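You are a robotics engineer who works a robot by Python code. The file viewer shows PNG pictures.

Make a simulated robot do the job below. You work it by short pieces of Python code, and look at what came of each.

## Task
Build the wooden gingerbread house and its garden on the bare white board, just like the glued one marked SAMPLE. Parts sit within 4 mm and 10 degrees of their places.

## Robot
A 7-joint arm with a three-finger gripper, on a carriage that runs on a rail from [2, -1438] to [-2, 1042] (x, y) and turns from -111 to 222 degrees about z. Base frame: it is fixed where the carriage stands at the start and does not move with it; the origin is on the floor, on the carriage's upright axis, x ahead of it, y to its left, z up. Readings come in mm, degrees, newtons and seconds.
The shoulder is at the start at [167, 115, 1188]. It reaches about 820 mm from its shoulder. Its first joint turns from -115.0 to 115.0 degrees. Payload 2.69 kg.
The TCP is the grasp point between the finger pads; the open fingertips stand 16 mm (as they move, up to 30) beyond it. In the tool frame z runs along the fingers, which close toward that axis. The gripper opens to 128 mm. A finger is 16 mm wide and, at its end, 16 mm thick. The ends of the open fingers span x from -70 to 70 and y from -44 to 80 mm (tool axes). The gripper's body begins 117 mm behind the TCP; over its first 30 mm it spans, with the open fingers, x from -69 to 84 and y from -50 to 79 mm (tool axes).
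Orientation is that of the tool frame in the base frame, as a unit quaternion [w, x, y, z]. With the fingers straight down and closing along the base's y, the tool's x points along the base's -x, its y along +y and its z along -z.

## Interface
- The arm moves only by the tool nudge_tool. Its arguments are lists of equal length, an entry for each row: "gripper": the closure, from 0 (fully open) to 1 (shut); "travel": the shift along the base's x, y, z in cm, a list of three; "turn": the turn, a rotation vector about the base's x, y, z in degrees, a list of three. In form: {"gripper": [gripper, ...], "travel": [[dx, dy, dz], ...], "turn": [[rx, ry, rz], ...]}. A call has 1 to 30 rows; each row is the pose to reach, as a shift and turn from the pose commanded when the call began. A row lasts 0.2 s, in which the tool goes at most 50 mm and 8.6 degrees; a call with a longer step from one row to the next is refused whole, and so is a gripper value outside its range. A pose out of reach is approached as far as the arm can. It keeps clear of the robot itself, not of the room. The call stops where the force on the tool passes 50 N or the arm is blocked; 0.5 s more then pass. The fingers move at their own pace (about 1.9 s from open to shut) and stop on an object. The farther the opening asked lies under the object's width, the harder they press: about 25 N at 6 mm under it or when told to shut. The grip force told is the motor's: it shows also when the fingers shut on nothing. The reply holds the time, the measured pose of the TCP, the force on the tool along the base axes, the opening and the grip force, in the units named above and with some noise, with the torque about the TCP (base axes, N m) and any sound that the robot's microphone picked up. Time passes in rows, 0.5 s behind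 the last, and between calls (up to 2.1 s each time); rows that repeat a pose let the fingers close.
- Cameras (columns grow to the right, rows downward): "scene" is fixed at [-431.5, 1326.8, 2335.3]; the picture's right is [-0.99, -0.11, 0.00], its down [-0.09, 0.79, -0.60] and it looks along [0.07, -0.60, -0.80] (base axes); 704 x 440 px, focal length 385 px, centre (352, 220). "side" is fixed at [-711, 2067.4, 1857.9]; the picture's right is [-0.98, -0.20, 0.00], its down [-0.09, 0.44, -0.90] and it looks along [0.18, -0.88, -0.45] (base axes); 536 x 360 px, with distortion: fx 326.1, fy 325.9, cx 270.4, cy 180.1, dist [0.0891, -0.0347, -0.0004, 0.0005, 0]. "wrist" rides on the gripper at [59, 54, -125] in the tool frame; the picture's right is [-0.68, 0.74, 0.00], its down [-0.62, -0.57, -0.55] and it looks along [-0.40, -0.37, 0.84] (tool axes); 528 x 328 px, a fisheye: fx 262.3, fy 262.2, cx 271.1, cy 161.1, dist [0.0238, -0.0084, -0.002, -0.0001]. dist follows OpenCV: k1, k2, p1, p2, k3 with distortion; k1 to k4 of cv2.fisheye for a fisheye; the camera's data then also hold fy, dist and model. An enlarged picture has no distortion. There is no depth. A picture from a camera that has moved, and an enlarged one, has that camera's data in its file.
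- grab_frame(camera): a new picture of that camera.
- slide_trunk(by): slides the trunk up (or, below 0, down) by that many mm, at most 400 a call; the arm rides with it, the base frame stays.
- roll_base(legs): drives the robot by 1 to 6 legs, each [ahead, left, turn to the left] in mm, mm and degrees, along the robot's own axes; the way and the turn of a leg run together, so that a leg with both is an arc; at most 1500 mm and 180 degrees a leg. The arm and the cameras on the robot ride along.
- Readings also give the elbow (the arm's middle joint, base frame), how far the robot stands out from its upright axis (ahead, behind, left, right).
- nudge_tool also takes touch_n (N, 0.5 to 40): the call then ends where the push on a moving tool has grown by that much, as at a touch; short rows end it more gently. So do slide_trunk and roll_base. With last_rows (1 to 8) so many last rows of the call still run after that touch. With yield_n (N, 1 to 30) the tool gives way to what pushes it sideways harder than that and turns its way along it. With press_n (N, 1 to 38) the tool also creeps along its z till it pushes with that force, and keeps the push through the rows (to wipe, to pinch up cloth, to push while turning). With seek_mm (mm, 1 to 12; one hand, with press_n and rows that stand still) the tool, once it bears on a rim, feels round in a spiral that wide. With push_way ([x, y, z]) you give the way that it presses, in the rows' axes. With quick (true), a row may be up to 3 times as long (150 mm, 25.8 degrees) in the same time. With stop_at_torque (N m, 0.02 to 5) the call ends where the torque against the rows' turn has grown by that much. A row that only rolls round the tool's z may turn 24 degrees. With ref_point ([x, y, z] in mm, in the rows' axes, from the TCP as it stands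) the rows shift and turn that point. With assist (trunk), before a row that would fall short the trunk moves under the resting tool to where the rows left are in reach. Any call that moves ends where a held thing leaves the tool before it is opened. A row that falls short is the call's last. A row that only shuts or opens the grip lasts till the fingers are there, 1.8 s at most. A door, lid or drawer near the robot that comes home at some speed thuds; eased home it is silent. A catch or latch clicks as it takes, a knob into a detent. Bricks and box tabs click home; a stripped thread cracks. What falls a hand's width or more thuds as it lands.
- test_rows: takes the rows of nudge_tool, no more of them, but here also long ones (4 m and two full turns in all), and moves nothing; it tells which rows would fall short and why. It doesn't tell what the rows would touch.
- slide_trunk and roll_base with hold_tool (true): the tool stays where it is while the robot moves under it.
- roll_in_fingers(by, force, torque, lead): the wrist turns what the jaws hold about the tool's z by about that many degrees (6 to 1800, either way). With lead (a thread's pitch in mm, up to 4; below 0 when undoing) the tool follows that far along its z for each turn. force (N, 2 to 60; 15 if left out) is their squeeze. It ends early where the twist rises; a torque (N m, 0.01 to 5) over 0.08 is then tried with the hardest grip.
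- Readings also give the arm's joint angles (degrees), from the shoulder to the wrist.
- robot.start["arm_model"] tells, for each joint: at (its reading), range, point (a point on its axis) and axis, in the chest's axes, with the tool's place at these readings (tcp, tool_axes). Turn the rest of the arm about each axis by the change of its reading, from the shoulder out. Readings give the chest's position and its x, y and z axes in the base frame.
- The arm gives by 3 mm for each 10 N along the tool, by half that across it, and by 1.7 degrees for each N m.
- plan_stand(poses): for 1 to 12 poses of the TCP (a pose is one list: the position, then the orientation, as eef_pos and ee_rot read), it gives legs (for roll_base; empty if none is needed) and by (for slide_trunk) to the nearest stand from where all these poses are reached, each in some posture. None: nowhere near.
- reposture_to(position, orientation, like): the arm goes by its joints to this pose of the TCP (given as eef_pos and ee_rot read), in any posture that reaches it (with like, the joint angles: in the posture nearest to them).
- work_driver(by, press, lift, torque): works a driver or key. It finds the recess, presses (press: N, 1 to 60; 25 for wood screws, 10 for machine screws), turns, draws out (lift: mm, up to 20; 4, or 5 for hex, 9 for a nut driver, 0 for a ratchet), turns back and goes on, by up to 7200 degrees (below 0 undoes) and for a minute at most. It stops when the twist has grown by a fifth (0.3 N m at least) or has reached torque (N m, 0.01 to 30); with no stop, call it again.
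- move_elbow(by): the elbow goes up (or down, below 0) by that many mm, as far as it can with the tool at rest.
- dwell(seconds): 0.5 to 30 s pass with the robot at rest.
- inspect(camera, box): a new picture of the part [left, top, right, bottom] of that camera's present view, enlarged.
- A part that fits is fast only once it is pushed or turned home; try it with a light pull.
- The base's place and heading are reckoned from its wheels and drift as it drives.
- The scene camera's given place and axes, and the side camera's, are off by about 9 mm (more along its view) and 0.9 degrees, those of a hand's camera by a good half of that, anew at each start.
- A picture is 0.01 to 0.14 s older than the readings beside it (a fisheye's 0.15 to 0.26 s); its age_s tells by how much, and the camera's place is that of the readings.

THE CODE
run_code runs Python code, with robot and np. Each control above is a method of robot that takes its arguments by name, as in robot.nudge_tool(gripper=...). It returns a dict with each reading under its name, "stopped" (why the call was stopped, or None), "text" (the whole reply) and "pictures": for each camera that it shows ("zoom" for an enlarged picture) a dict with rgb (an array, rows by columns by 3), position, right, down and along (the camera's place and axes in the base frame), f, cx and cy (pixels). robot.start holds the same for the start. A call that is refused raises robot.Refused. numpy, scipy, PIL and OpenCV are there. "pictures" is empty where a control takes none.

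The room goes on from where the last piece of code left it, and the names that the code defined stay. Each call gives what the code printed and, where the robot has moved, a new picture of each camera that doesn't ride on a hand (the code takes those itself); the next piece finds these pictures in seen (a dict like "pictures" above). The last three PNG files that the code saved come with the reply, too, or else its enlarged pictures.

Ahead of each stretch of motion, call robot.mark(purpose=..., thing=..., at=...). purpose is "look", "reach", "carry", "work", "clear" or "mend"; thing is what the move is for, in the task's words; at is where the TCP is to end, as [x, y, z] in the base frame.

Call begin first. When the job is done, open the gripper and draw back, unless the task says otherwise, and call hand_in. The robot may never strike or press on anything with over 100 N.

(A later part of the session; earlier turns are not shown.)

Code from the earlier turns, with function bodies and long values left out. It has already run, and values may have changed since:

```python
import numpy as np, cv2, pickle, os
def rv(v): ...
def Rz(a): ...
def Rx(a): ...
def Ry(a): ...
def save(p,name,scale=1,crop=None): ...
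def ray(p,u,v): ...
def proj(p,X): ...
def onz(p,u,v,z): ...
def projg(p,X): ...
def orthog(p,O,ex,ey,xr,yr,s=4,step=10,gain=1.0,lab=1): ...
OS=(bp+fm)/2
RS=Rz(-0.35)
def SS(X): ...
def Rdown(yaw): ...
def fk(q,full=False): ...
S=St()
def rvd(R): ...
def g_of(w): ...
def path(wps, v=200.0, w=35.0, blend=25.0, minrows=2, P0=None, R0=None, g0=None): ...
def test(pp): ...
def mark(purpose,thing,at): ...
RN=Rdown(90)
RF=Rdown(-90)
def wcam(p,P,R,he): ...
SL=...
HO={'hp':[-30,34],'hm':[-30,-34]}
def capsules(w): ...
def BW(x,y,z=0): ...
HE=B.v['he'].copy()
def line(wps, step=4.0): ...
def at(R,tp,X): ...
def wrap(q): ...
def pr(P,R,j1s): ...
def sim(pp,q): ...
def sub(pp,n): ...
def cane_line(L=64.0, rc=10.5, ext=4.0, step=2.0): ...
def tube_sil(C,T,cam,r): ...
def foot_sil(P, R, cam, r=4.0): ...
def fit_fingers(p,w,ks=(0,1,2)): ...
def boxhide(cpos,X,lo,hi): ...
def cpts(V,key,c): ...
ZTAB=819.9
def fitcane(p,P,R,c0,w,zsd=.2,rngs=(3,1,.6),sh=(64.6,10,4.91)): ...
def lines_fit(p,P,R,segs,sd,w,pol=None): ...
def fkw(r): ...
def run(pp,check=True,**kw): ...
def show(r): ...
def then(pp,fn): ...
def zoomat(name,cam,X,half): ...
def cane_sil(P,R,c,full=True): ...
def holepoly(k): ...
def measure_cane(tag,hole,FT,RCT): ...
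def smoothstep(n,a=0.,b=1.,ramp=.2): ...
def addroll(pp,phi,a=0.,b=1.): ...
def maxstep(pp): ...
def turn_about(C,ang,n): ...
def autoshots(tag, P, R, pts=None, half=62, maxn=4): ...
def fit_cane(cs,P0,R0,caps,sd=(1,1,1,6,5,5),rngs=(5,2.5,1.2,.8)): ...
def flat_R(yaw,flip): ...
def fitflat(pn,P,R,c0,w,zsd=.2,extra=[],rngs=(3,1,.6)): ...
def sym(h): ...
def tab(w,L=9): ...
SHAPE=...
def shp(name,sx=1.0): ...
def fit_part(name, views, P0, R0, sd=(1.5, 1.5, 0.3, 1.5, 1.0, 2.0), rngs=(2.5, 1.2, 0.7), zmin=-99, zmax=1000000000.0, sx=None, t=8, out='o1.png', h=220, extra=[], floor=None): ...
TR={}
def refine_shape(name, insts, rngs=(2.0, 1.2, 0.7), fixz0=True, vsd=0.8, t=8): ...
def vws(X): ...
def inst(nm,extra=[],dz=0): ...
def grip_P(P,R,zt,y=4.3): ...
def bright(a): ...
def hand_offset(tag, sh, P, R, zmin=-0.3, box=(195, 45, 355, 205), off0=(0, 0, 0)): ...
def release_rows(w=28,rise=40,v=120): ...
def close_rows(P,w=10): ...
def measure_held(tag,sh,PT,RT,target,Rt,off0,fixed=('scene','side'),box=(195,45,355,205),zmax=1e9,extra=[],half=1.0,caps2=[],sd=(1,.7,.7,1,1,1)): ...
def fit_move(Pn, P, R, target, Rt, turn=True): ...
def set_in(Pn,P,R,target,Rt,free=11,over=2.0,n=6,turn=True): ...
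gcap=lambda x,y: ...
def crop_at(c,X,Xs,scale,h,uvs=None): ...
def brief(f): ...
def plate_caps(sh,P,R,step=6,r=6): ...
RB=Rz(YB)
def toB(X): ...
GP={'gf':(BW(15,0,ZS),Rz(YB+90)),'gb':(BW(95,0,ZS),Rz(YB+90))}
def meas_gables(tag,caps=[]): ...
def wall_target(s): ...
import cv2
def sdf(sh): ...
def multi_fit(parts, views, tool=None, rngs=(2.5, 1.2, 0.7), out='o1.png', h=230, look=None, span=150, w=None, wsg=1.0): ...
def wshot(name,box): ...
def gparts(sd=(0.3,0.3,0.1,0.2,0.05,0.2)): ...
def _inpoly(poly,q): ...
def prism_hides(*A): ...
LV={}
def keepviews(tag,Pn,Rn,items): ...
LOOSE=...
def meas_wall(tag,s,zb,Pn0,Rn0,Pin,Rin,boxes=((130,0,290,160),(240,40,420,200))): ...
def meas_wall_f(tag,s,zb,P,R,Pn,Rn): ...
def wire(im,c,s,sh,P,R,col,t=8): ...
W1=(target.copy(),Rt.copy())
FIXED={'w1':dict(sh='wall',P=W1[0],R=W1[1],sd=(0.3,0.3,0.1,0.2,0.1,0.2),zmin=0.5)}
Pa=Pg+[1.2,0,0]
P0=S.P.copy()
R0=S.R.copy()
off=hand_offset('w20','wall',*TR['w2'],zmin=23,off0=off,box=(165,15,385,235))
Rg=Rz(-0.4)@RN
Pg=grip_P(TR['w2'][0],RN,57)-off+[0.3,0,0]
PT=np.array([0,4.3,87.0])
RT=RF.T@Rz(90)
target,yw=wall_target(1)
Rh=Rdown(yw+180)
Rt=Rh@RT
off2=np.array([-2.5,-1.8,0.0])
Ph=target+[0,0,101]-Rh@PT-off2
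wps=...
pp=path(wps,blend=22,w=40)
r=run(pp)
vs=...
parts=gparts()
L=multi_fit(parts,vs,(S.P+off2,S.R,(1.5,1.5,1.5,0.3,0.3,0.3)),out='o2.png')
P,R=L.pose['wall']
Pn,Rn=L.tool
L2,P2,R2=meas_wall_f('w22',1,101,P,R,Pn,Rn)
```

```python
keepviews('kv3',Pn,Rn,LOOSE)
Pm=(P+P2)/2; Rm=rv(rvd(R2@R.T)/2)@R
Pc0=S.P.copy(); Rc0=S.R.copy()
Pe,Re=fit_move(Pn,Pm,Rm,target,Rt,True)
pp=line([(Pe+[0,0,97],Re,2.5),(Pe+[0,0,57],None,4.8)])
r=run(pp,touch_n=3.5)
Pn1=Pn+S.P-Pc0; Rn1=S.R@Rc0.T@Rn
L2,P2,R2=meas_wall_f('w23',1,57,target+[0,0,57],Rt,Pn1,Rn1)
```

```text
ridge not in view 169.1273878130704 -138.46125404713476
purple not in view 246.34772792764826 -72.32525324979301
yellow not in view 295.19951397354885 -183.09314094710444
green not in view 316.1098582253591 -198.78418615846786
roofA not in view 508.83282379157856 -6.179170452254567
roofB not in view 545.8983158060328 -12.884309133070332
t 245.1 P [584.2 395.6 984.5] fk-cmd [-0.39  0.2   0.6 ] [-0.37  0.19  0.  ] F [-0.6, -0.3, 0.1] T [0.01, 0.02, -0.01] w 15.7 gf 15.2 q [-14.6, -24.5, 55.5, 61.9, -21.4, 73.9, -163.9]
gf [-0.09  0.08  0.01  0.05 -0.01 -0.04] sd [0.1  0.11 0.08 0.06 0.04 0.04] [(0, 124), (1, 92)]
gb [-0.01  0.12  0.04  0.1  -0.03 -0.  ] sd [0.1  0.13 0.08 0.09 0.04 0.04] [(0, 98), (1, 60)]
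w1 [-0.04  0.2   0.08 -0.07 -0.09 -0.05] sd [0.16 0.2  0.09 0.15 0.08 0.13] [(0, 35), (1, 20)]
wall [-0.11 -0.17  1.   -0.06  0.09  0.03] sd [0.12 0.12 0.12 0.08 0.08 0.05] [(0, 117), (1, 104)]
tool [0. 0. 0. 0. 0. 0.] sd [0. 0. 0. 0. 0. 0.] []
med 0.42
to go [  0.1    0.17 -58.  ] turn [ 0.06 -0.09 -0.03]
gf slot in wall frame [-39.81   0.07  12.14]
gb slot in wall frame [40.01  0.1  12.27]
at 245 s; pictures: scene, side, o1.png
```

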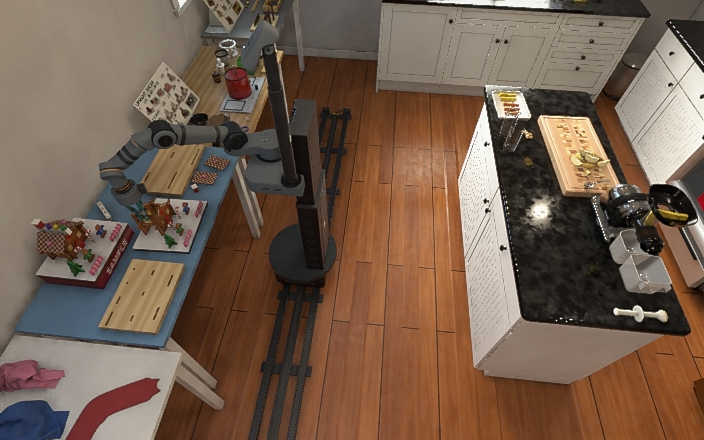

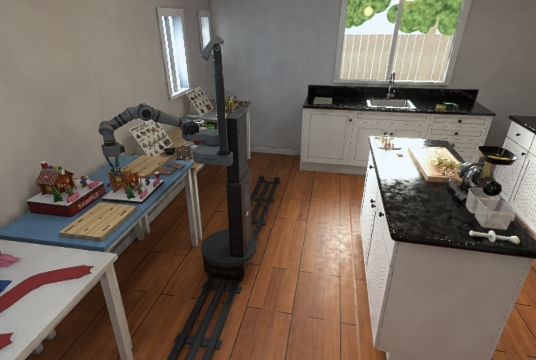

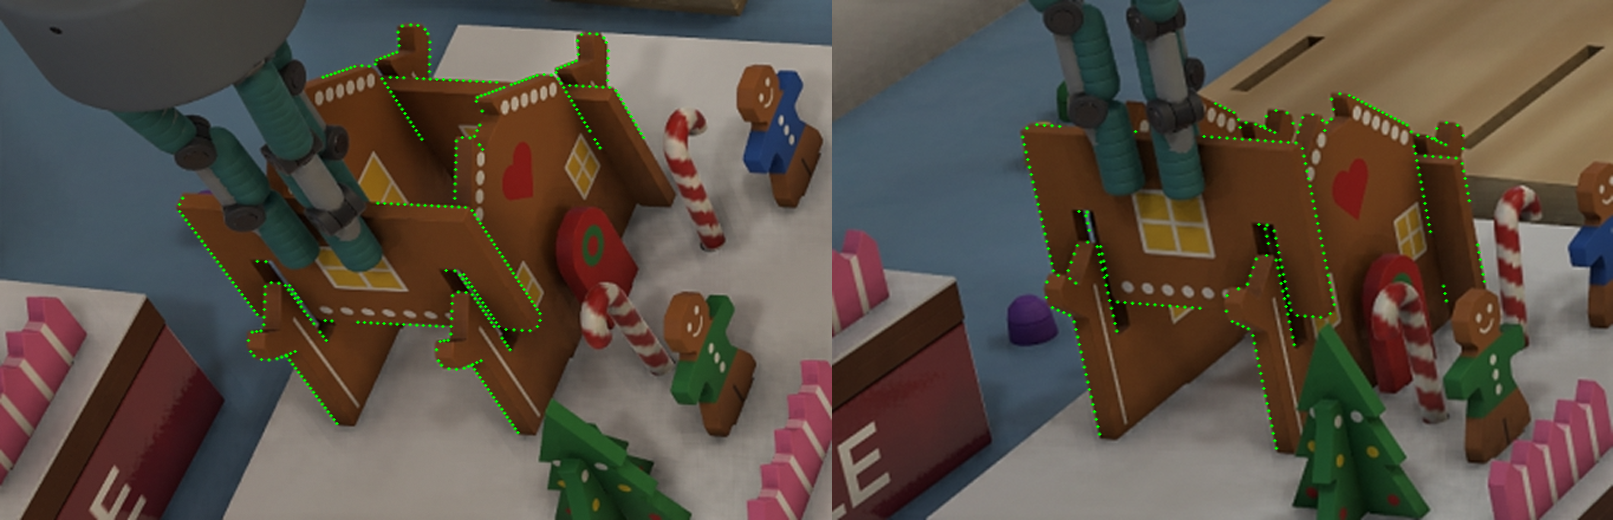

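```python
Pe=S.P+RB@[0.1,0.0,-58.0]
pp=line([(Pe+[0,0,38],None,3.4),(Pe+[0,0,6],None,4.8),(Pe+[0,0,-2],None,2.7)])
Pc0=S.P.copy()
r=run(pp,touch_n=5)
d=S.P-Pc0
L2,P2,R2=meas_wall_f('w25',1,58+d[2],P2+d,R2,Pn1+d,Rn1)
```

```text
cmd now [584.64 396.33 924.86] short of the end by [ 0.    0.   -2.33]
t 249.1 P [585.5 395.4 926.6] fk-cmd [ 0.18 -0.33  0.  ] [-0.36  0.17  0.  ] F [0.0, 0.1, -0.1] T [-0.01, -0.05, 0.01] w 15.7 gf 14.7 q [-13.6, -25.7, 61.9, 63.1, -18.4, 64.6, -160.5]
   >> stopped in row 16: the force on the tool changed by as much as was asked; the commanded pose now lies on the row's line, as far along as the tool got
gf [-0.06 -0.04  0.12 -0.05  0.02  0.01] sd [0.1  0.11 0.08 0.06 0.04 0.04] [(0, 142), (1, 105)]
gb [-0.1  -0.03  0.07 -0.01 -0.01 -0.1 ] sd [0.12 0.14 0.08 0.1  0.04 0.04] [(0, 53), (1, 62)]
w1 [ 0.03  0.2   0.14  0.03 -0.08 -0.05] sd [0.14 0.19 0.09 0.14 0.08 0.11] [(0, 39), (1, 30)]
wall [-0.27  0.11  0.8  -0.18  0.14 -0.12] sd [0.24 0.28 0.22 0.16 0.13 0.07] [(0, 57), (1, 43)]
tool [0. 0. 0. 0. 0. 0.] sd [0. 0. 0. 0. 0. 0.] []
med 0.46
to go [ 0.28  0.06 -1.13] turn [ 0.24 -0.23  0.09]
gf slot in wall frame [-39.96  -0.33  69.  ]
gb slot in wall frame [40.02 -0.28 69.26]
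at 249 s; pictures: scene, side, o1.png
```

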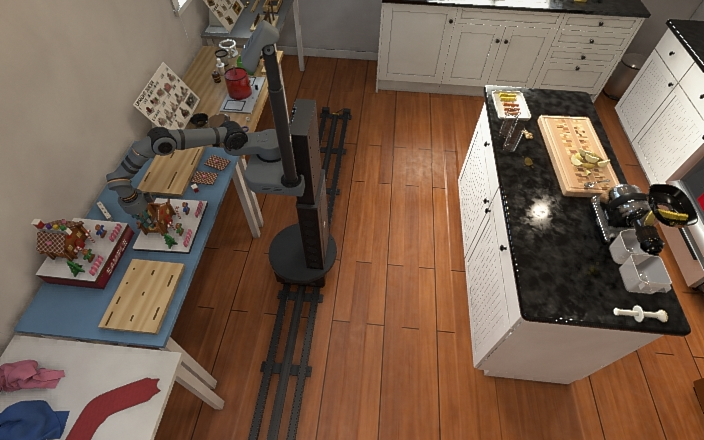

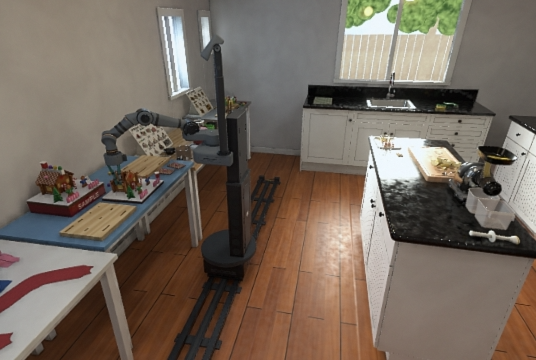

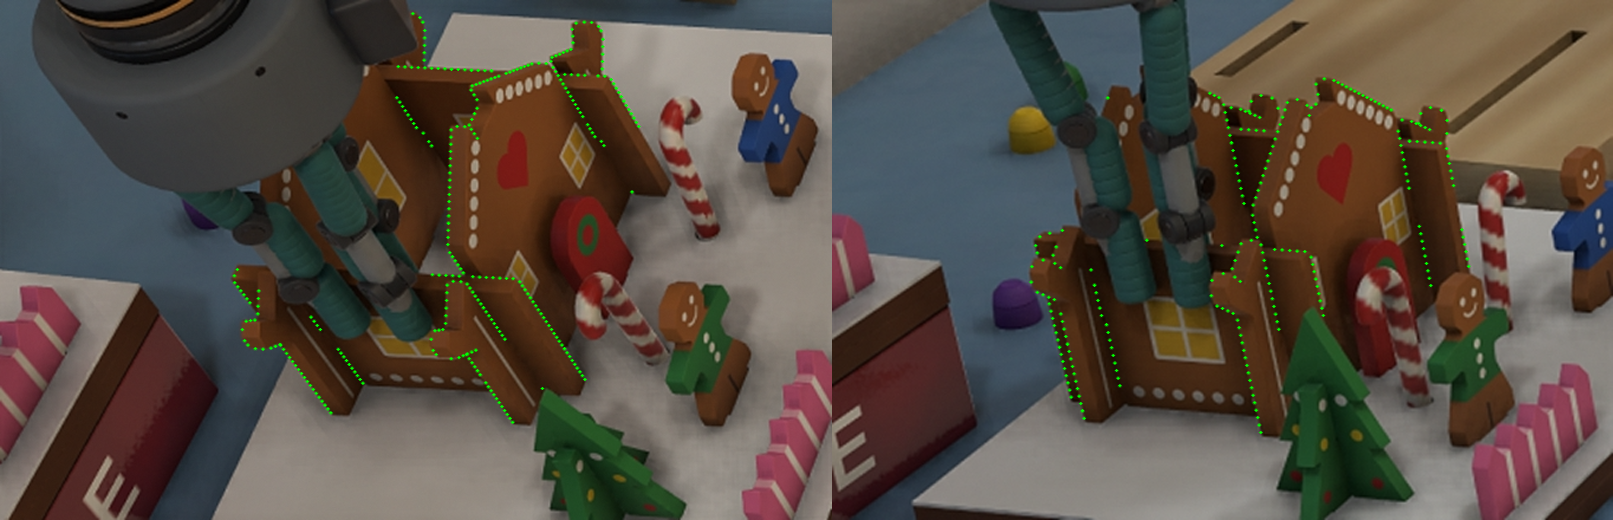

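```python
W2=(target.copy(),Rt.copy())
FIXED['w2']=dict(sh='wall',P=W2[0],R=W2[1],sd=(0.3,0.3,0.1,0.2,0.1,0.2),zmin=0.5)
rs=zoomat('rs','scene',(885,297,838),20); rd=zoomat('rd','side',(885,297,838),16)
def rz(c,h=440,g=1.3):
    a=np.ascontiguousarray(c['rgb'] if isinstance(c,dict) else c); s=h/a.shape[0]
    return np.clip(cv2.resize(a,None,fx=s,fy=s,interpolation=cv2.INTER_CUBIC)*float(g),0,255).astype(np.uint8)
save(np.hstack([rz(rs,520),rz(LV['ridge'][0],520,1.6)]),'o1.png')
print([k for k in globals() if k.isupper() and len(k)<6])
s1=zoomat('s1','scene',(900,560,1030),22); s2=zoomat('s2','side',(900,560,1030),20)
save(np.hstack([rz(s1,480),rz(s2,480)]),'o2.png')
save(rz(rd,400),'o3.png')
```

```text
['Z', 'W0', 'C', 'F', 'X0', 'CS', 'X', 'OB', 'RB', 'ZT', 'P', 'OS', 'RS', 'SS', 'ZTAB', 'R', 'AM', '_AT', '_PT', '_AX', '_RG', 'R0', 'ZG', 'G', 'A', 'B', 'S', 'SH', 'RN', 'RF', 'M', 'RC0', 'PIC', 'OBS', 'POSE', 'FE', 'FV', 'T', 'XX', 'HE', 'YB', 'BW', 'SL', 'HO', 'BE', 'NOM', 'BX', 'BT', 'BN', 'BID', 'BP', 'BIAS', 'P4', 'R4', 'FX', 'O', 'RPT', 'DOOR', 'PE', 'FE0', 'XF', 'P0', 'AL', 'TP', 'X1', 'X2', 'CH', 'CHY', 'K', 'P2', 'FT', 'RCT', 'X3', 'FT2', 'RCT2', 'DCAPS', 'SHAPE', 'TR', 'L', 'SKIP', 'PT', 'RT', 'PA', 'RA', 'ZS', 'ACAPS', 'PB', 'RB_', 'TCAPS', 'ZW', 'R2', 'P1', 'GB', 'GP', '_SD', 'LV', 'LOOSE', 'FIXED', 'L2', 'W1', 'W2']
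at 249 s; pictures: o1.png, o2.png, o3.png
```

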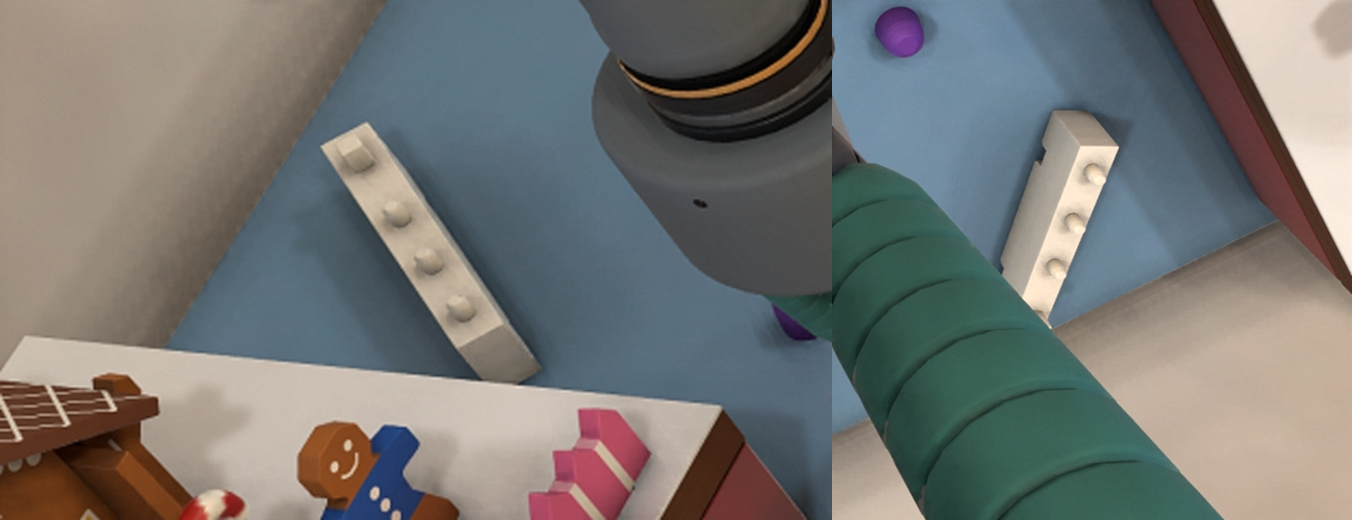

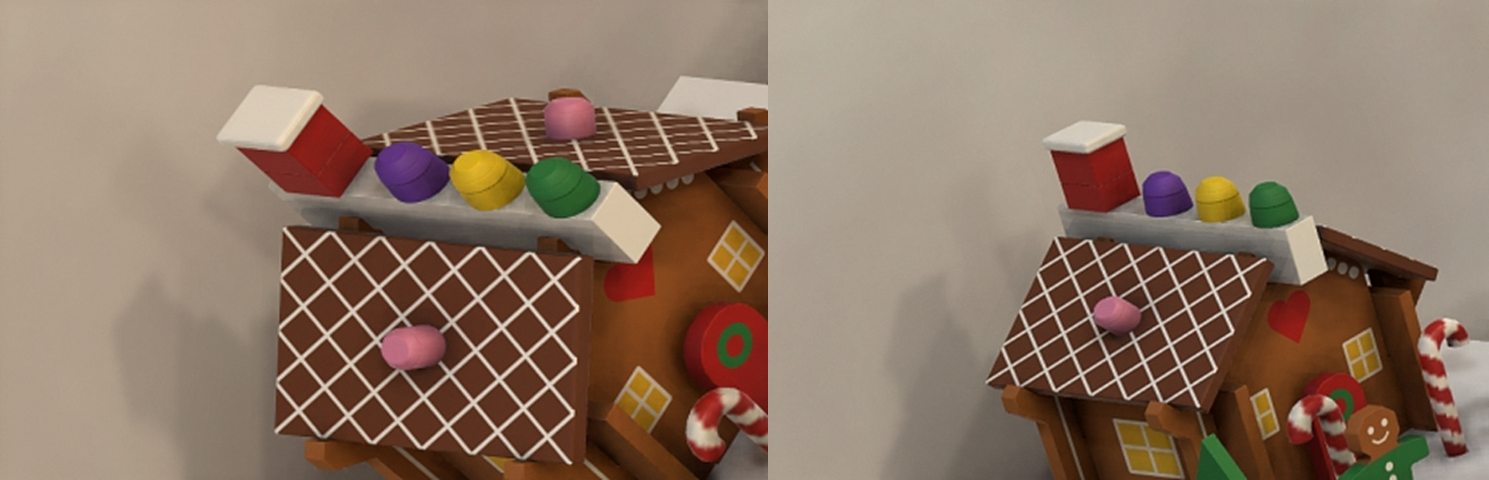

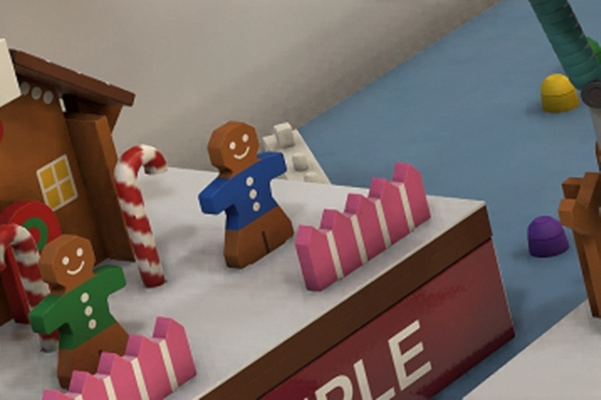

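```python
print(ZTAB)
s=520/rs['rgb'].shape[0]
def un(u,v,s): return ((u+.5)/s-.5,(v+.5)/s-.5)
cw=LV['ridge'][0]; sw=520/cw['rgb'].shape[0]; x0=int(round(rs['rgb'].shape[1]*s))
print(x0)
def uw(u,v): return un(u-x0,v,sw)
from scipy.optimize import least_squares
# part frame: x toward the chimney end
obs=[(rs,un(321,147,s),(1,1,1)),(rs,un(367,124,s),(1,-1,1)),(rs,un(503,320,s),(-1,-1,1)),(rs,un(459,348,s),(-1,1,1)),(rs,un(541,370,s),(-1,-1,0)),
 (cw,uw(1081,146),(-1,-1,1)),(cw,uw(1118,147),(-1,1,1)),(cw,uw(1053,111),(-1,-1,0)),(cw,uw(1090,111),(-1,1,0))]
def rr(v):
    R=Rz(v[2]); return np.concatenate([proj(c,np.array([v[0],v[1],ZTAB])+R@(np.array(k)*[v[3]/2,v[4]/2,v[5]]))[0]-u for c,u,k in obs])
o=least_squares(rr,[885,297,-41,130,18,30]); print(o.x,rr(o.x).round(1))
v=o.x; Pr=np.array([v[0],v[1],ZTAB]); Rr=Rz(v[2])
for u in [(460,308),(430,261),(398,213),(356,152)]:
    print([ (Rr.T@(onz(rs,*un(*u,s),ZTAB+v[5]+h)-Pr)).round(1) for h in (4,)])
for u in [(1046,150),(1040,163),(1043,143),(1034,166)]:
    oo,d=ray(cw,*uw(*u)); a=Rr.T@(oo-Pr); b=Rr.T@d; print('notch',a+b*(-v[4]/2-a[1])/b[1])
save(np.hstack([orthog(cw,Pr+Rr@[0,-v[4]/2,0],Rr[:,0],Rr[:,2],(-75,75),(-10,50),6,gain=1.5)]),'o1.png')
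save(np.vstack([orthog(c,Pr+Rr@[0,0,v[5]],Rr[:,0],Rr[:,1],(-75,75),(-25,25),7,gain=1.2) for c in (rs,cw)]),'o2.png')
```

```text
819.9
832
[883.21 295.44 -41.7  129.23  17.25  29.78] [ 0.2  0.3 -0.3 -0.2  0.6  3.1 -1.3  0.5  1.5  1.1 -0.1  1.6  0.4  1.2 -0.4 -0.2 -2.2  0.4]
[array([-50.9,   0.1,  33.8])]
[array([-21.7,  -0.4,  33.8])]
[array([ 9. , -0.6, 33.8])]
[array([48.9, -0.5, 33.8])]
notch [-45.2   -8.63   5.64]
notch [-36.36  -8.63   4.61]
notch [-46.32  -8.63   1.37]
notch [-31.43  -8.63   0.71]
at 249 s; pictures: o1.png, o2.png
```

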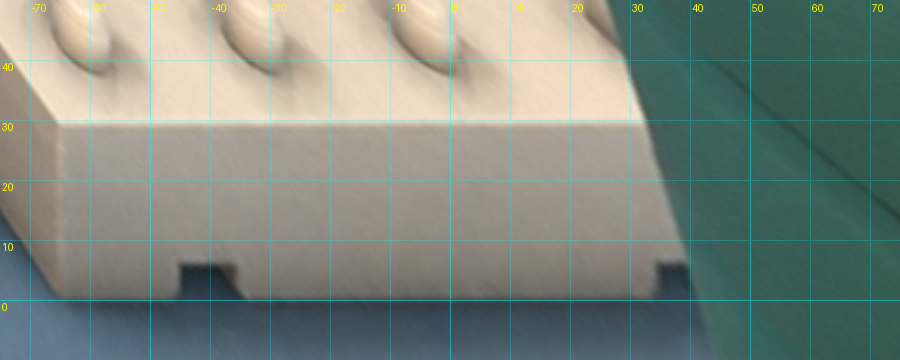

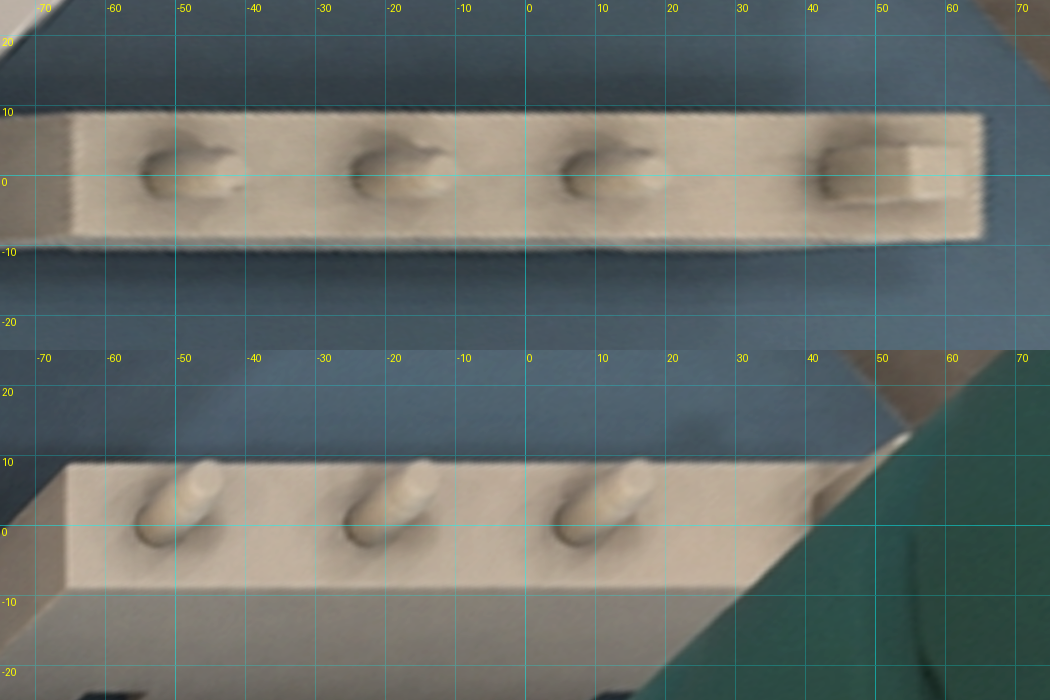

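```python
print(OS,RS,SS); print(SL); print(HO)
s1=zoomat('s1','scene',(800,430,920),22); s2=zoomat('s2','side',(800,430,920),16)
save(np.hstack([rz(s1,440),rz(s2,440)]),'o1.png')
print(s1['rgb'].shape,s2['rgb'].shape)
brief(fk); brief(fkw)
```

```text
[823.33 540.95 900.  ] [[ 1.    0.01  0.  ]
 [-0.01  1.   -0.  ]
 [-0.    0.    1.  ]] <function SS at 0x7f386986dbc0>
{'back': [95, 0, 45], 'front': [15, 0, 65], 'door': [2, 0, 17], 'green': [-68, 50, 25], 'blue': [-58, -75, 25], 'tree': [-40, 113, 33], 'fp': [-112, 85, 55], 'fm': [-112, -85, 55]}
{'hp': [-30, 34], 'hm': [-30, -34]}
(440, 704, 3) (357, 536, 3)
fk : np .eye + NULL|self 3 call1 =>R; np .zeros + NULL|self 3 call1 =>t; b_list0 =>pts; b_list0 =>axs; range + NULL 7 call1 get_iter for_iter =>i; pts .append + NULL|self R _PT i [] @ t + call1 pop_top axs .append + NULL|self R _AX i [] @ call1 pop_top rv + NULL _AX i [] q, i [] _AT i [] - * call1 =>Ri, t; R _PT i [] Ri _PT i [] @ - @ + =>t, R; Ri @ =>R; jump_backward end_for pop_top R np .array + NULL|self AM 'tcp' [] call1 @ t + =>p, R; np .array + NULL|self AM 'tool_axes' [] call1 .T @ =>Rt; full to_bool jif_false p, Rt np .array + NULL|self pts call1 np .array + NULL|self axs call1 b_tuple4 return_value p, Rt b_tuple2 return_value

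fkw : fk + NULL np .array + NULL|self r 'joint angles' [] call1 call1 unpack_sequence =>p, R; CH Rz + NULL CHY call1 p @ + Rz + NULL CHY call1 R @ b_tuple2 return_value
at 249 s; pictures: o1.png
```

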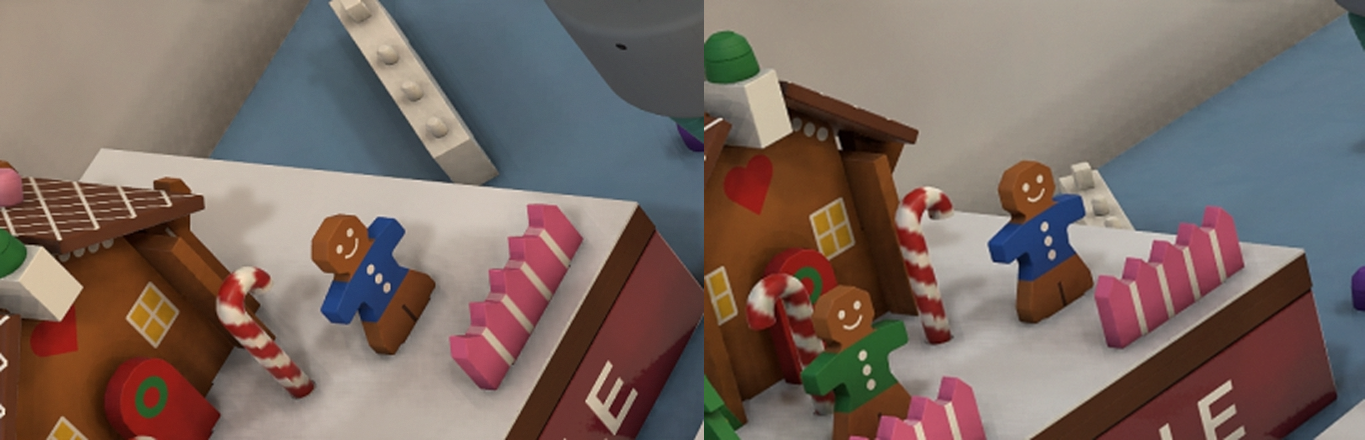

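```python
brief(capsules)
SHAPE['ridge']=[(-65,0),(-46,0),(-44.7,1.5),(-44.7,6),(-35.3,6),(-35.3,1.5),(-34,0),(34,0),(35.3,1.5),(35.3,6),(44.7,6),(44.7,1.5),(46,0),(65,0),(65,30),(-65,30)]
vs=[(rs,'f'),(LV['ridge'][0],'f')]
L=multi_fit({'ridge':dict(sh='ridge',P=Pr,R=Rr,sd=(1,1,0.3,0.01,0.01,1),t=18,zc=15,zmin=0.5)},vs,None,h=200)
Pr,Rr=L.pose['ridge']; print(Pr,rvd(Rr))
def tipz(w): return 28.3+capsules(w)[0][0][2]-capsules(16)[0][0][2]
print([(w,round(tipz(w),1)) for w in (8,16,22,29,40,48,60,80)])
def SW(x,y,z): return OS+RS@np.array([x,y,z-1.0])
SPTS=[SW(-58+dx,-75+a,z) for a,z in np.array(SHAPE['man']) for dx in(-4,4)]+[SW(-112+dx,-85+a,z) for a,z in np.array(SHAPE['fence']) for dx in(-4,4)]+[SW(x,-a,z) for x in (11,19) for a,z in np.array(SHAPE['gf'])]+[SW(x,y,z) for x in(-5,30) for y,z in((-82,80),(-77,74),(-50,106),(-19,132))]+[SW(x,-150,0) for x in range(-130,131,10)]+[SW(-30,y,68) for y in(-34,-50,-60)]
SPTS=np.array(SPTS)
def clear(P,R,pts):
    q=(pts-P)@R
    cam=np.linalg.norm(q-[62,57,-135],axis=1)-32
    rad=np.hypot(q[:,0],q[:,1])-57; ax=np.maximum(q[:,2]+117,-290-q[:,2])
    body=np.hypot(np.maximum(rad,0),np.maximum(ax,0))
    return cam.min().round(0),body.min().round(0)
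def ridge_grasp(th,ph,xr=-39,zt=17.5):
    Rt_=Rr@Rx(ph); Pt_=Pr+Rr@[0,-9,0]+Rt_@[0,9,0]
    Rg=Rt_@Ry(-th)@Rdown(0)
    Pg=at(Rg,[0,5.67,tipz(29)],Pt_+Rt_@[xr,0,zt])
    return Pg,Rg,Rg.T@(Pt_-Pg),Rg.T@Rt_
for th,ph in((18,15),(16,17),(20,13),(15,19)):
    Pg,Rg,PT,RT=ridge_grasp(th,ph)
    print(th,ph,Pg,'wrist',Pg-280*Rg[:,2],[clear(Pg-d*Rg[:,2],Rg,SPTS) for d in(0,25,50)])
```

```text
capsules : w 2 / 8.6 + =>Rr; ztip + NULL w call1 =>zt; b_list0 =>C; np .radians + NULL|self b_list0 (90, 210, 330) list_extend call1 get_iter for_iter =>a; np .array + NULL|self np .cos + NULL|self a call1 np .sin + NULL|self a call1 0 b_list3 call1 =>e; e b_tuple1 <code> make_function set_function_attribute =>f; C, f Rr, zt 3 - call2 f Rr 1 + zt 36 - call2 9.5 b_tuple3 f Rr 4 + zt 40 - call2 f Rr 6 + zt 81 - call2 14.5 b_tuple3 f Rr 6 + zt 81 - call2 f 32 -125 call2 12 b_tuple3 b_list3 += =>C; jump_backward end_for pop_top C return_value

ridge [-0.2  -0.07  0.24  0.   -0.   -0.07] sd [0.11 0.03 0.08 0.01 0.01 0.03] [(0, 116), (1, 60)]
med 0.15
[883.01 295.52 820.14] [ -0.    -0.   -41.76]
[(8, np.float64(27.4)), (16, np.float64(28.3)), (22, np.float64(28.8)), (29, np.float64(29.2)), (40, np.float64(29.6)), (48, np.float64(29.6)), (60, np.float64(29.1)), (80, np.float64(27.3))]
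18 15 [835.52 314.45 864.76] wrist [ 725.06  320.68 1121.97] [(np.float64(26.0), np.float64(66.0)), (np.float64(37.0), np.float64(82.0)), (np.float64(53.0), np.float64(94.0))]
16 17 [835.15 312.58 864.72] wrist [ 725.16  305.3  1122.11] [(np.float64(35.0), np.float64(71.0)), (np.float64(47.0), np.float64(89.0)), (np.float64(63.0), np.float64(102.0))]
20 13 [835.89 316.32 864.7 ] wrist [ 725.03  335.96 1121.07] [(np.float64(17.0), np.float64(60.0)), (np.float64(27.0), np.float64(73.0)), (np.float64(43.0), np.float64(85.0))]
15 19 [834.46 311.06 864.46] wrist [ 721.75  293.66 1120.18] [(np.float64(41.0), np.float64(74.0)), (np.float64(54.0), np.float64(93.0)), (np.float64(71.0), np.float64(106.0))]
at 249 s; pictures: o1.png
```

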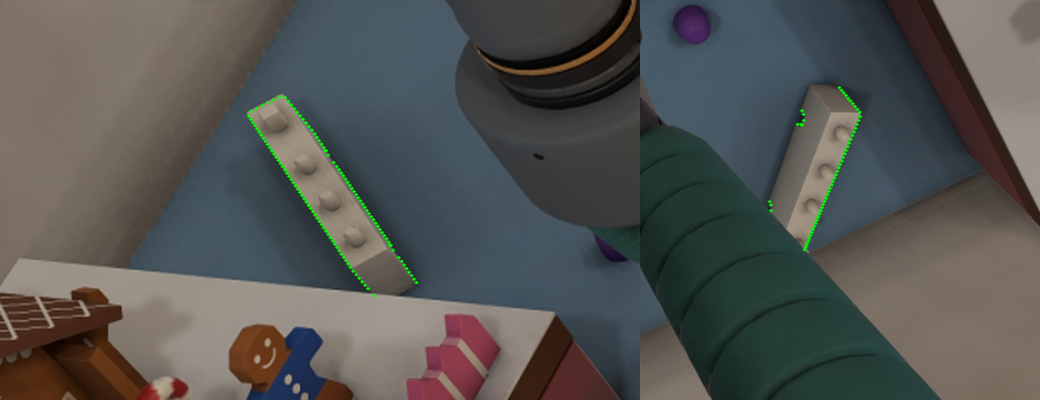

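```python
P0=S.P.copy(); R0=S.R.copy()
Pw=np.array([650,345,1040.])
pp=[(P0,R0,g_of(27))]+path([(P0+[0,0,85],None,g_of(27),130),(P0+[8,-6,108],None,None,130)],g0=g_of(27),blend=15)[:-1]
Pl=pp[-1][0]; n=12
Rend=Rdown(-41.76); ang=-224.4
for k in range(1,n+1):
    f=k/n; fs=f-0.12*np.sin(2*np.pi*f)/(2*np.pi)
    pp.append((Pl+(Pw-Pl)*np.array([f,f,min(1,2*f)]),R0@Rz(-ang*fs),g_of(27+21*f)))
for a in pp: print(a[0])
print(maxstep(pp),test(pp),rvd(pp[-1][1]@Rend.T))
mark('clear','second side wall',P0+[0,0,90])
r=run(pp[:5])
mark('reach','ridge',ridge_grasp(18,15)[0])
r=run(pp[5:])
print(r['text'])
```

```text
[584.64 396.33 924.86]
[584.64 396.33 935.49]
[584.64 396.33 957.55]
[584.64 396.33 979.78]
[ 584.79  396.22 1001.98]
[ 589.23  392.89 1023.01]
[ 594.29  388.9  1025.84]
[ 599.36  384.91 1028.67]
[ 604.42  380.92 1031.5 ]
[ 609.48  376.93 1034.34]
[ 614.55  372.94 1037.17]
[ 619.61  368.95 1040.  ]
[ 624.68  364.96 1040.  ]
[ 629.74  360.96 1040.  ]
[ 634.81  356.97 1040.  ]
[ 639.87  352.98 1040.  ]
[ 644.94  348.99 1040.  ]
[ 650.  345. 1040.]
(np.float64(22.2), np.float64(20.8)) would fall short: row 16, 17, 18 (row 16: joint 7 at its end (1 is at the shoulder); short by 4.0 mm and 176.0 degrees; another posture of the arm reaches the last pose; with assist the robot looks for a place from which the rows are in reach) [-0.26 -0.52  0.29]
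t 251.0 P [ 585.2  394.6 1003.6] fk-cmd [-1.07  0.08  0.23] [-0.26  0.15 -0.04] F [0.3, -0.1, -0.4] T [0.0, 0.01, 0.05] w 27.4 gf 0.1 q [-15.2, -23.7, 53.5, 61.3, -22.4, 77.0, -165.2]
Traceback (most recent call last):
  File "code132", line 14, in <module>
    r=run(pp[5:])
RuntimeError: would fall short: row 11, 12, 13 (row 11: joint 7 at its end (1 is at the shoulder); short by 4.0 mm and 175.0 degrees; another posture of the arm reaches the last pose; with assist the robot looks for a place from which the rows are in reach)
at 251 s; pictures: scene, side
```

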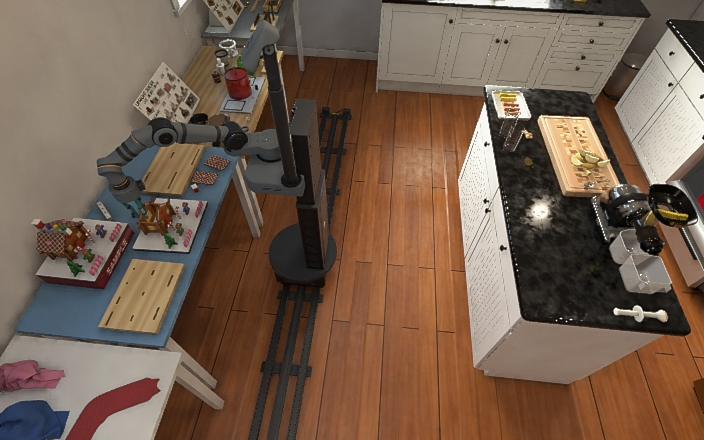

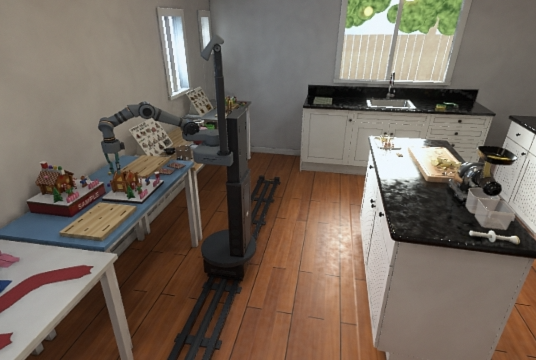

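```python
Pl=S.P.copy(); R0=S.R.copy(); n=9; ang=-172
pp=[]
for k in range(1,n+1):
    f=k/n; fs=f-0.15*np.sin(2*np.pi*f)/(2*np.pi)
    pp.append((Pl+(Pw-Pl)*np.array([f,f,min(1,3*f)]),R0@Rz(-ang*fs),g_of(27+21*f)))
print(maxstep(pp),test(pp))
r=run(pp)
r=robot.roll_base(legs=[[0,235,0]],hold_tool=True)
print(r['text']); S.last=r
```

```text
(np.float64(15.7), np.float64(21.9)) every row is in reach
Traceback (most recent call last):
  File "code133", line 7, in <module>
    r=run(pp)
Refused: row 1 steps farther than a row can; nothing moved
at 251 s; pictures: scene, side
```

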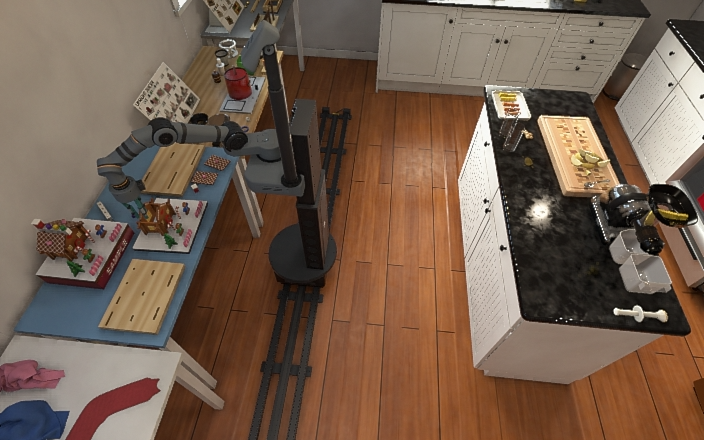

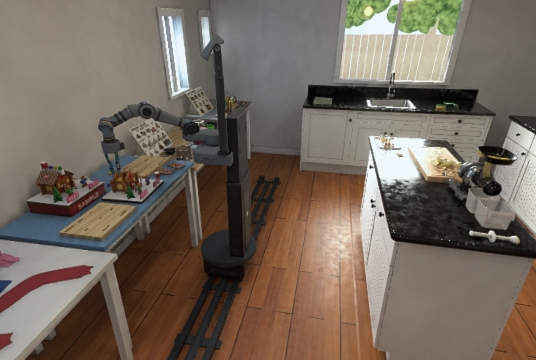

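```python
pp=path([(Pl+[4,-3,22],Rz(-8)@R0,None,120),(Pw,Rz(-128)@R0,g_of(48))],blend=12,w=41)
print(len(pp),maxstep(pp),test(pp))
r=run(pp)
r=robot.roll_base(legs=[[0,235,0]],hold_tool=True)
print(r['text']); S.last=r
```

```text
17 (np.float64(13.0), np.float64(8.2)) every row is in reach
t 255.0 P [ 650.   343.7 1041.7] fk-cmd [-1.25 -0.67 -0.36] [ 0.38 -0.05 -0.12] F [-0.1, -0.4, 0.1] T [0.0, 0.0, -0.01] w 47.4 gf 0.1 q [-24.4, -1.8, 59.5, 39.4, -29.5, 97.8, -58.3]
time: 260.1
eef_pos: [650.0, 342.8, 1041.0]
ee_rot: [-0.002, -0.462, 0.887, 0.002]
ft_force: [0.0, -0.7, 0.9]
wrist_torque: [0.0, -0.02, 0.02]
width: 47.4
grip_force: 0.0
joint angles: [-8.0, 4.1, 41.1, 77.1, -20.2, 73.2, -71.3]
elbow: [431.2, 326.7, 1399.5]
trunk travel left (down, up): [-824.0, 166.0]
robot x, y, heading: [-0.8, 289.3, 0.1]
stands out: [721.0, 219.0, 965.0, 1935.0]
chest position: [0.4, 287.7, 1207.4]
chest axes: [[1.0, 0.0046, -0.0001], [-0.0046, 1.0, -0.0003], [0.0001, 0.0003, 1.0]]
at 260 s; pictures: scene, side
```

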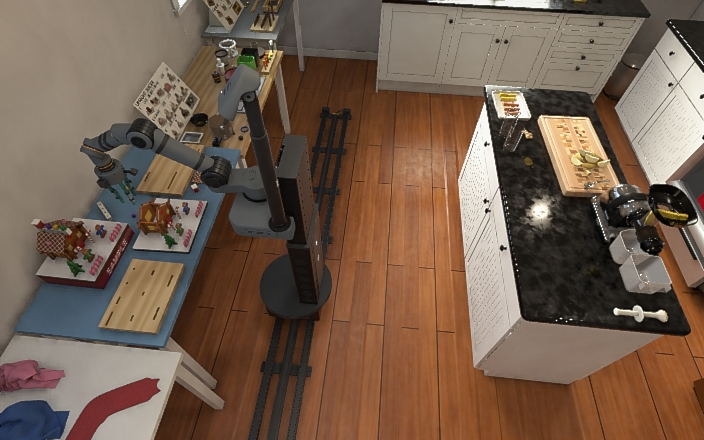

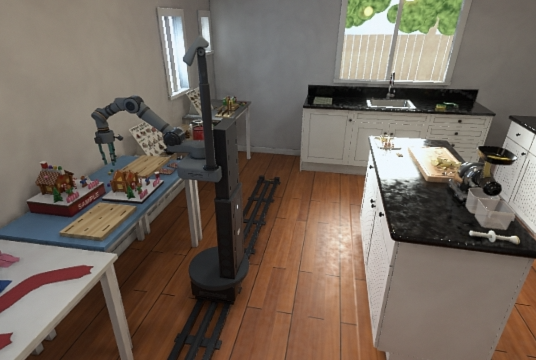

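```python
CH=np.array([-0.5,289.3,1205.5]); CHY=0.15
Pf,Rf=fkw(r); print('fk-cmd',Pf-S.P,rvd(Rf@S.R.T))
full=wshot('h0',None); save(full,'o2.png',2)
c=wcam(full,S.P+[-2.5,-3,0],S.R,HE)
u=projg(c,BW(55,0,80))[0]; print(u)
b=[max(0,u[0]-105),max(0,u[1]-95),min(528,u[0]+105),min(328,u[1]+95)]
vs=[(wshot('h1',b),'w')]+[(zoomat('h1'+c,c,BW(55,0,60),27 if c=='scene' else 19),'f') for c in ('scene','side')]
parts=gparts(); parts.update(FIXED)
L=multi_fit(parts,vs,(S.P+[-2.5,-3,0],S.R,(2,2,2,0.3,0.3,0.3)),rngs=(4,2.5,1.2,0.7))
Pn,Rn=L.tool; print('off',Pn-S.P,rvd(Rn@S.R.T))
for k in L.pose: print(k,toB(L.pose[k][0]),toB(L.pose[k][0]+L.pose[k][1]@[0,0,120]))
```

```text
fk-cmd [-0.73 -1.87 -0.39] [ 0.38 -0.15 -0.05]
[280.02  28.21]
gf [-0.17  0.01  0.02 -0.01  0.03 -0.03] sd [0.07 0.08 0.06 0.05 0.04 0.03] [(0, 155), (1, 116), (2, 92)]
gb [-0.27 -0.19 -0.1  -0.04  0.01 -0.11] sd [0.08 0.08 0.06 0.05 0.04 0.03] [(0, 170), (1, 111), (2, 96)]
w1 [ 0.33  0.01  0.19  0.03 -0.07 -0.09] sd [0.1  0.1  0.08 0.07 0.08 0.06] [(0, 80), (1, 42), (2, 28)]
w2 [ 0.37 -0.41  0.4   0.13  0.06  0.06] sd [0.1  0.15 0.07 0.11 0.07 0.05] [(0, 63), (1, 66), (2, 50)]
tool [ 0.08 -0.58  0.4   0.39 -0.29  0.35] sd [0.12 0.15 0.14 0.06 0.05 0.03] []
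med 0.32
off [-2.42 -3.58  0.4 ] [ 0.39 -0.29  0.35]
gf [15.   -0.18  0.82] [ 15.03  -0.08 120.82]
gb [95.24  0.48  0.7 ] [ 95.1    0.64 120.7 ]
w1 [ 54.75 -54.76   0.79] [ 54.89 -54.7  120.79]
w2 [55.5  55.02  1.  ] [ 55.63  54.74 121.  ]
at 260 s; pictures: o2.png, o1.png
```

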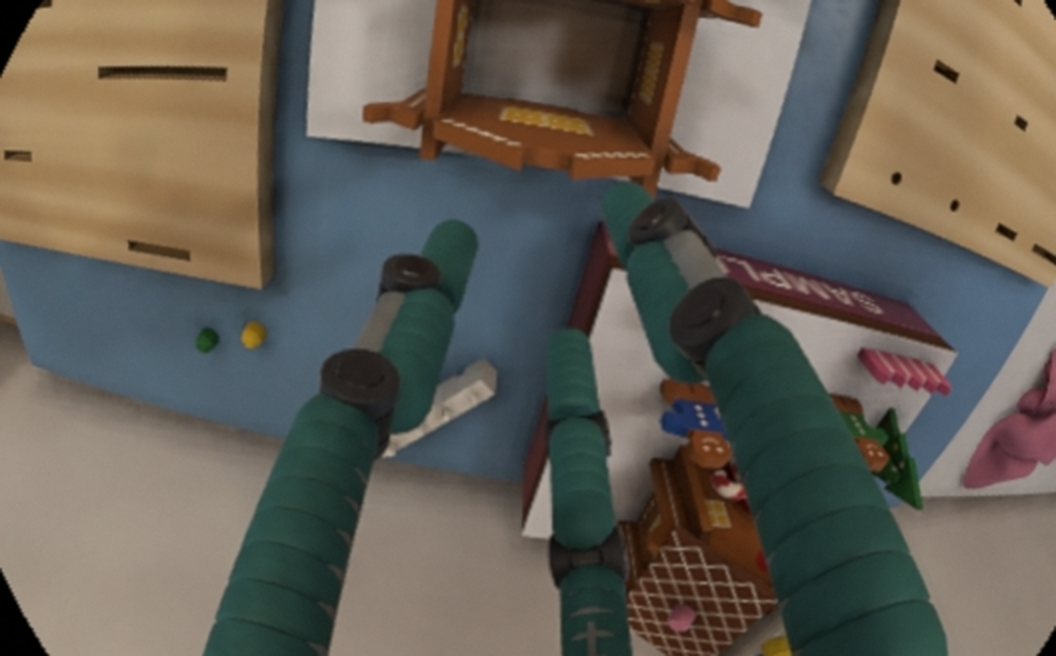

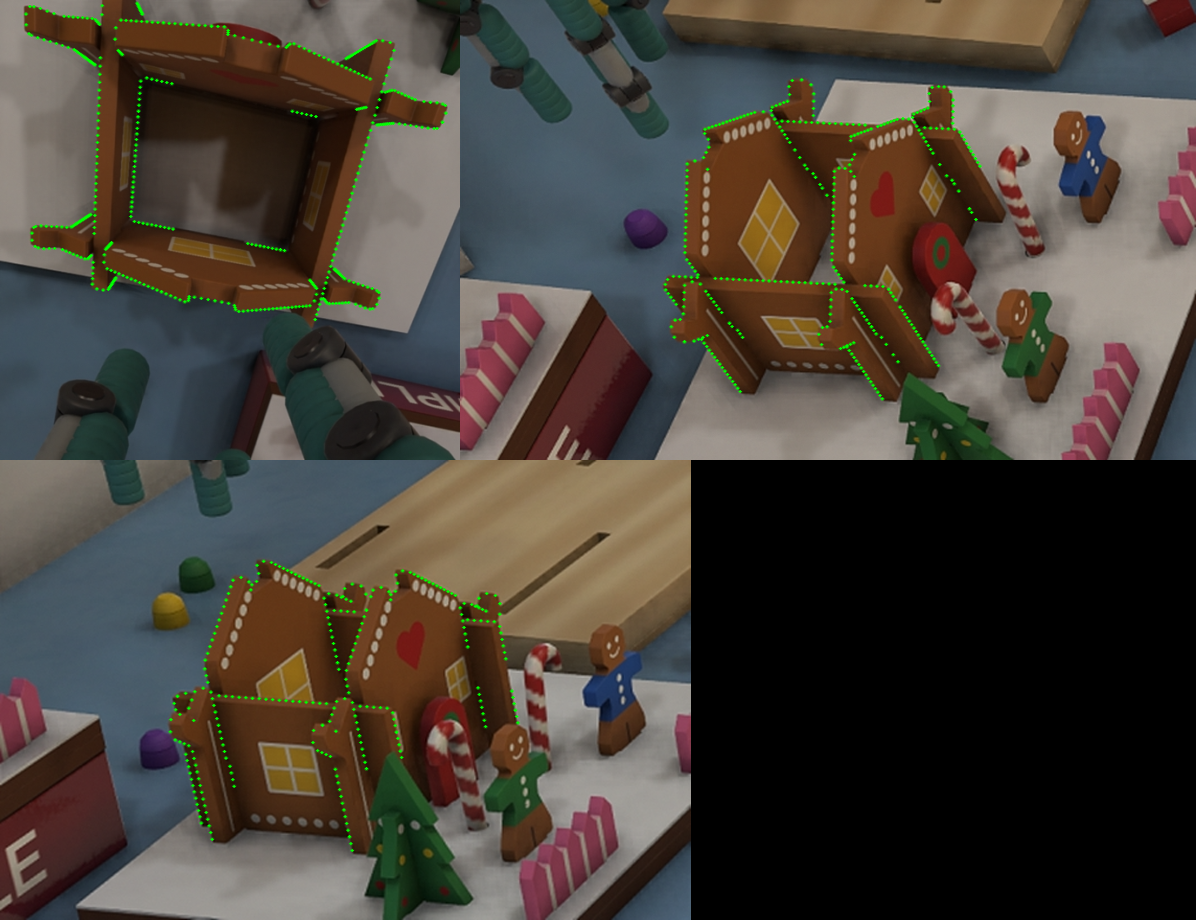

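```python
for k in ('gf','gb'): GP[k]=L.pose[k]
keepviews('kv4',Pn,Rn,{k:LOOSE[k] for k in('yellow','green','purple')})
off=np.array([-2.6,-3.4,-1.5])
Pg,Rg,PT,RT=ridge_grasp(18,15)
Pa=Pg+Rg@[0,1.8,0]+[0,0,2]
Ph=Pa-32*Rg[:,2]-off
Rmid=rv(rvd(Rg@S.R.T)*0.8)@S.R
pp=path([(np.array([765,322,985]),Rmid,None,200),(Ph-25*Rg[:,2],Rg,None,150),(Ph,Rg,None,90)],blend=20,w=40)
print(len(pp),maxstep(pp),test(pp))
for a in pp: print(a[0],clear(a[0]+off,a[1],SPTS),(a[0]-280*a[1][:,2]).round(0))
r=run(pp)
vs=[(wshot('r1',(170,40,400,250)),'w'),(zoomat('r1s','scene',Pr+[-20,15,30],18),'f')]
L=multi_fit({'ridge':dict(sh='ridge',P=Pr,R=Rr,sd=(0.3,0.2,0.2,0.01,0.01,0.2),t=18,zc=15,zmin=0.5)},vs,(S.P+off,S.R,(2,2,2,0.3,0.3,0.3)),rngs=(4,2.5,1.2,0.7),h=280)
Pn,Rn=L.tool; print('off',Pn-S.P,rvd(Rn@S.R.T))
```

```text
16 (np.float64(28.9), np.float64(8.0)) every row is in reach
[ 654.35  344.13 1037.92] (np.float64(259.0), np.float64(213.0)) [ 654.  343. 1318.]
[ 664.8   342.04 1032.92] (np.float64(249.0), np.float64(210.0)) [ 657.  334. 1313.]
[ 676.19  339.76 1027.48] (np.float64(237.0), np.float64(206.0)) [ 660.  326. 1307.]
[ 687.   337.6 1022.3] (np.float64(225.0), np.float64(202.0)) [ 662.  320. 1301.]
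[ 697.82  335.44 1017.13] (np.float64(213.0), np.float64(198.0)) [ 663.  315. 1294.]
[ 708.64  333.27 1011.96] (np.float64(200.0), np.float64(194.0)) [ 664.  311. 1288.]
[ 719.46  331.11 1006.78] (np.float64(188.0), np.float64(189.0)) [ 666.  308. 1281.]
[ 730.84  328.83 1001.34] (np.float64(175.0), np.float64(182.0)) [ 667.  307. 1273.]
[741.66 326.67 996.16] (np.float64(163.0), np.float64(176.0)) [ 668.  307. 1266.]
[752.48 324.5  990.99] (np.float64(153.0), np.float64(169.0)) [ 670.  308. 1258.]
[763.95 322.48 984.27] (np.float64(138.0), np.float64(160.0)) [ 673.  310. 1249.]
[780.35 321.53 966.06] (np.float64(111.0), np.float64(140.0)) [ 682.  315. 1228.]
[798.57 320.97 943.57] (np.float64(83.0), np.float64(118.0)) [ 694.  320. 1203.]
[815.68 320.42 921.06] (np.float64(59.0), np.float64(99.0)) [ 706.  326. 1179.]
[823.86 320.02 904.61] (np.float64(47.0), np.float64(89.0)) [ 713.  326. 1162.]
[826.65 319.86 898.12] (np.float64(42.0), np.float64(86.0)) [ 716.  326. 1155.]
t 263.8 P [827.7 319.1 899.5] fk-cmd [ 0.41 -1.22 -1.51] [-0.18 -0.31 -0.16] F [0.4, 0.1, 0.6] T [-0.01, 0.0, 0.01] w 47.4 gf 0.1 q [-16.2, 17.2, 75.7, 45.1, -12.7, 41.4, 34.1]
ridge [-0.15  0.1  -0.03 -0.   -0.    0.36] sd [0.3  0.13 0.2  0.01 0.01 0.14] [(0, 36), (1, 4)]
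tool [ 4.91 -3.84  3.15 -0.01 -0.25 -1.03] sd [0.93 0.91 1.83 0.3  0.3  0.17] []
med 0.3
off [ 2.31 -7.24  1.65] [-0.01 -0.25 -1.03]
at 264 s; pictures: scene, side, o1.png
```

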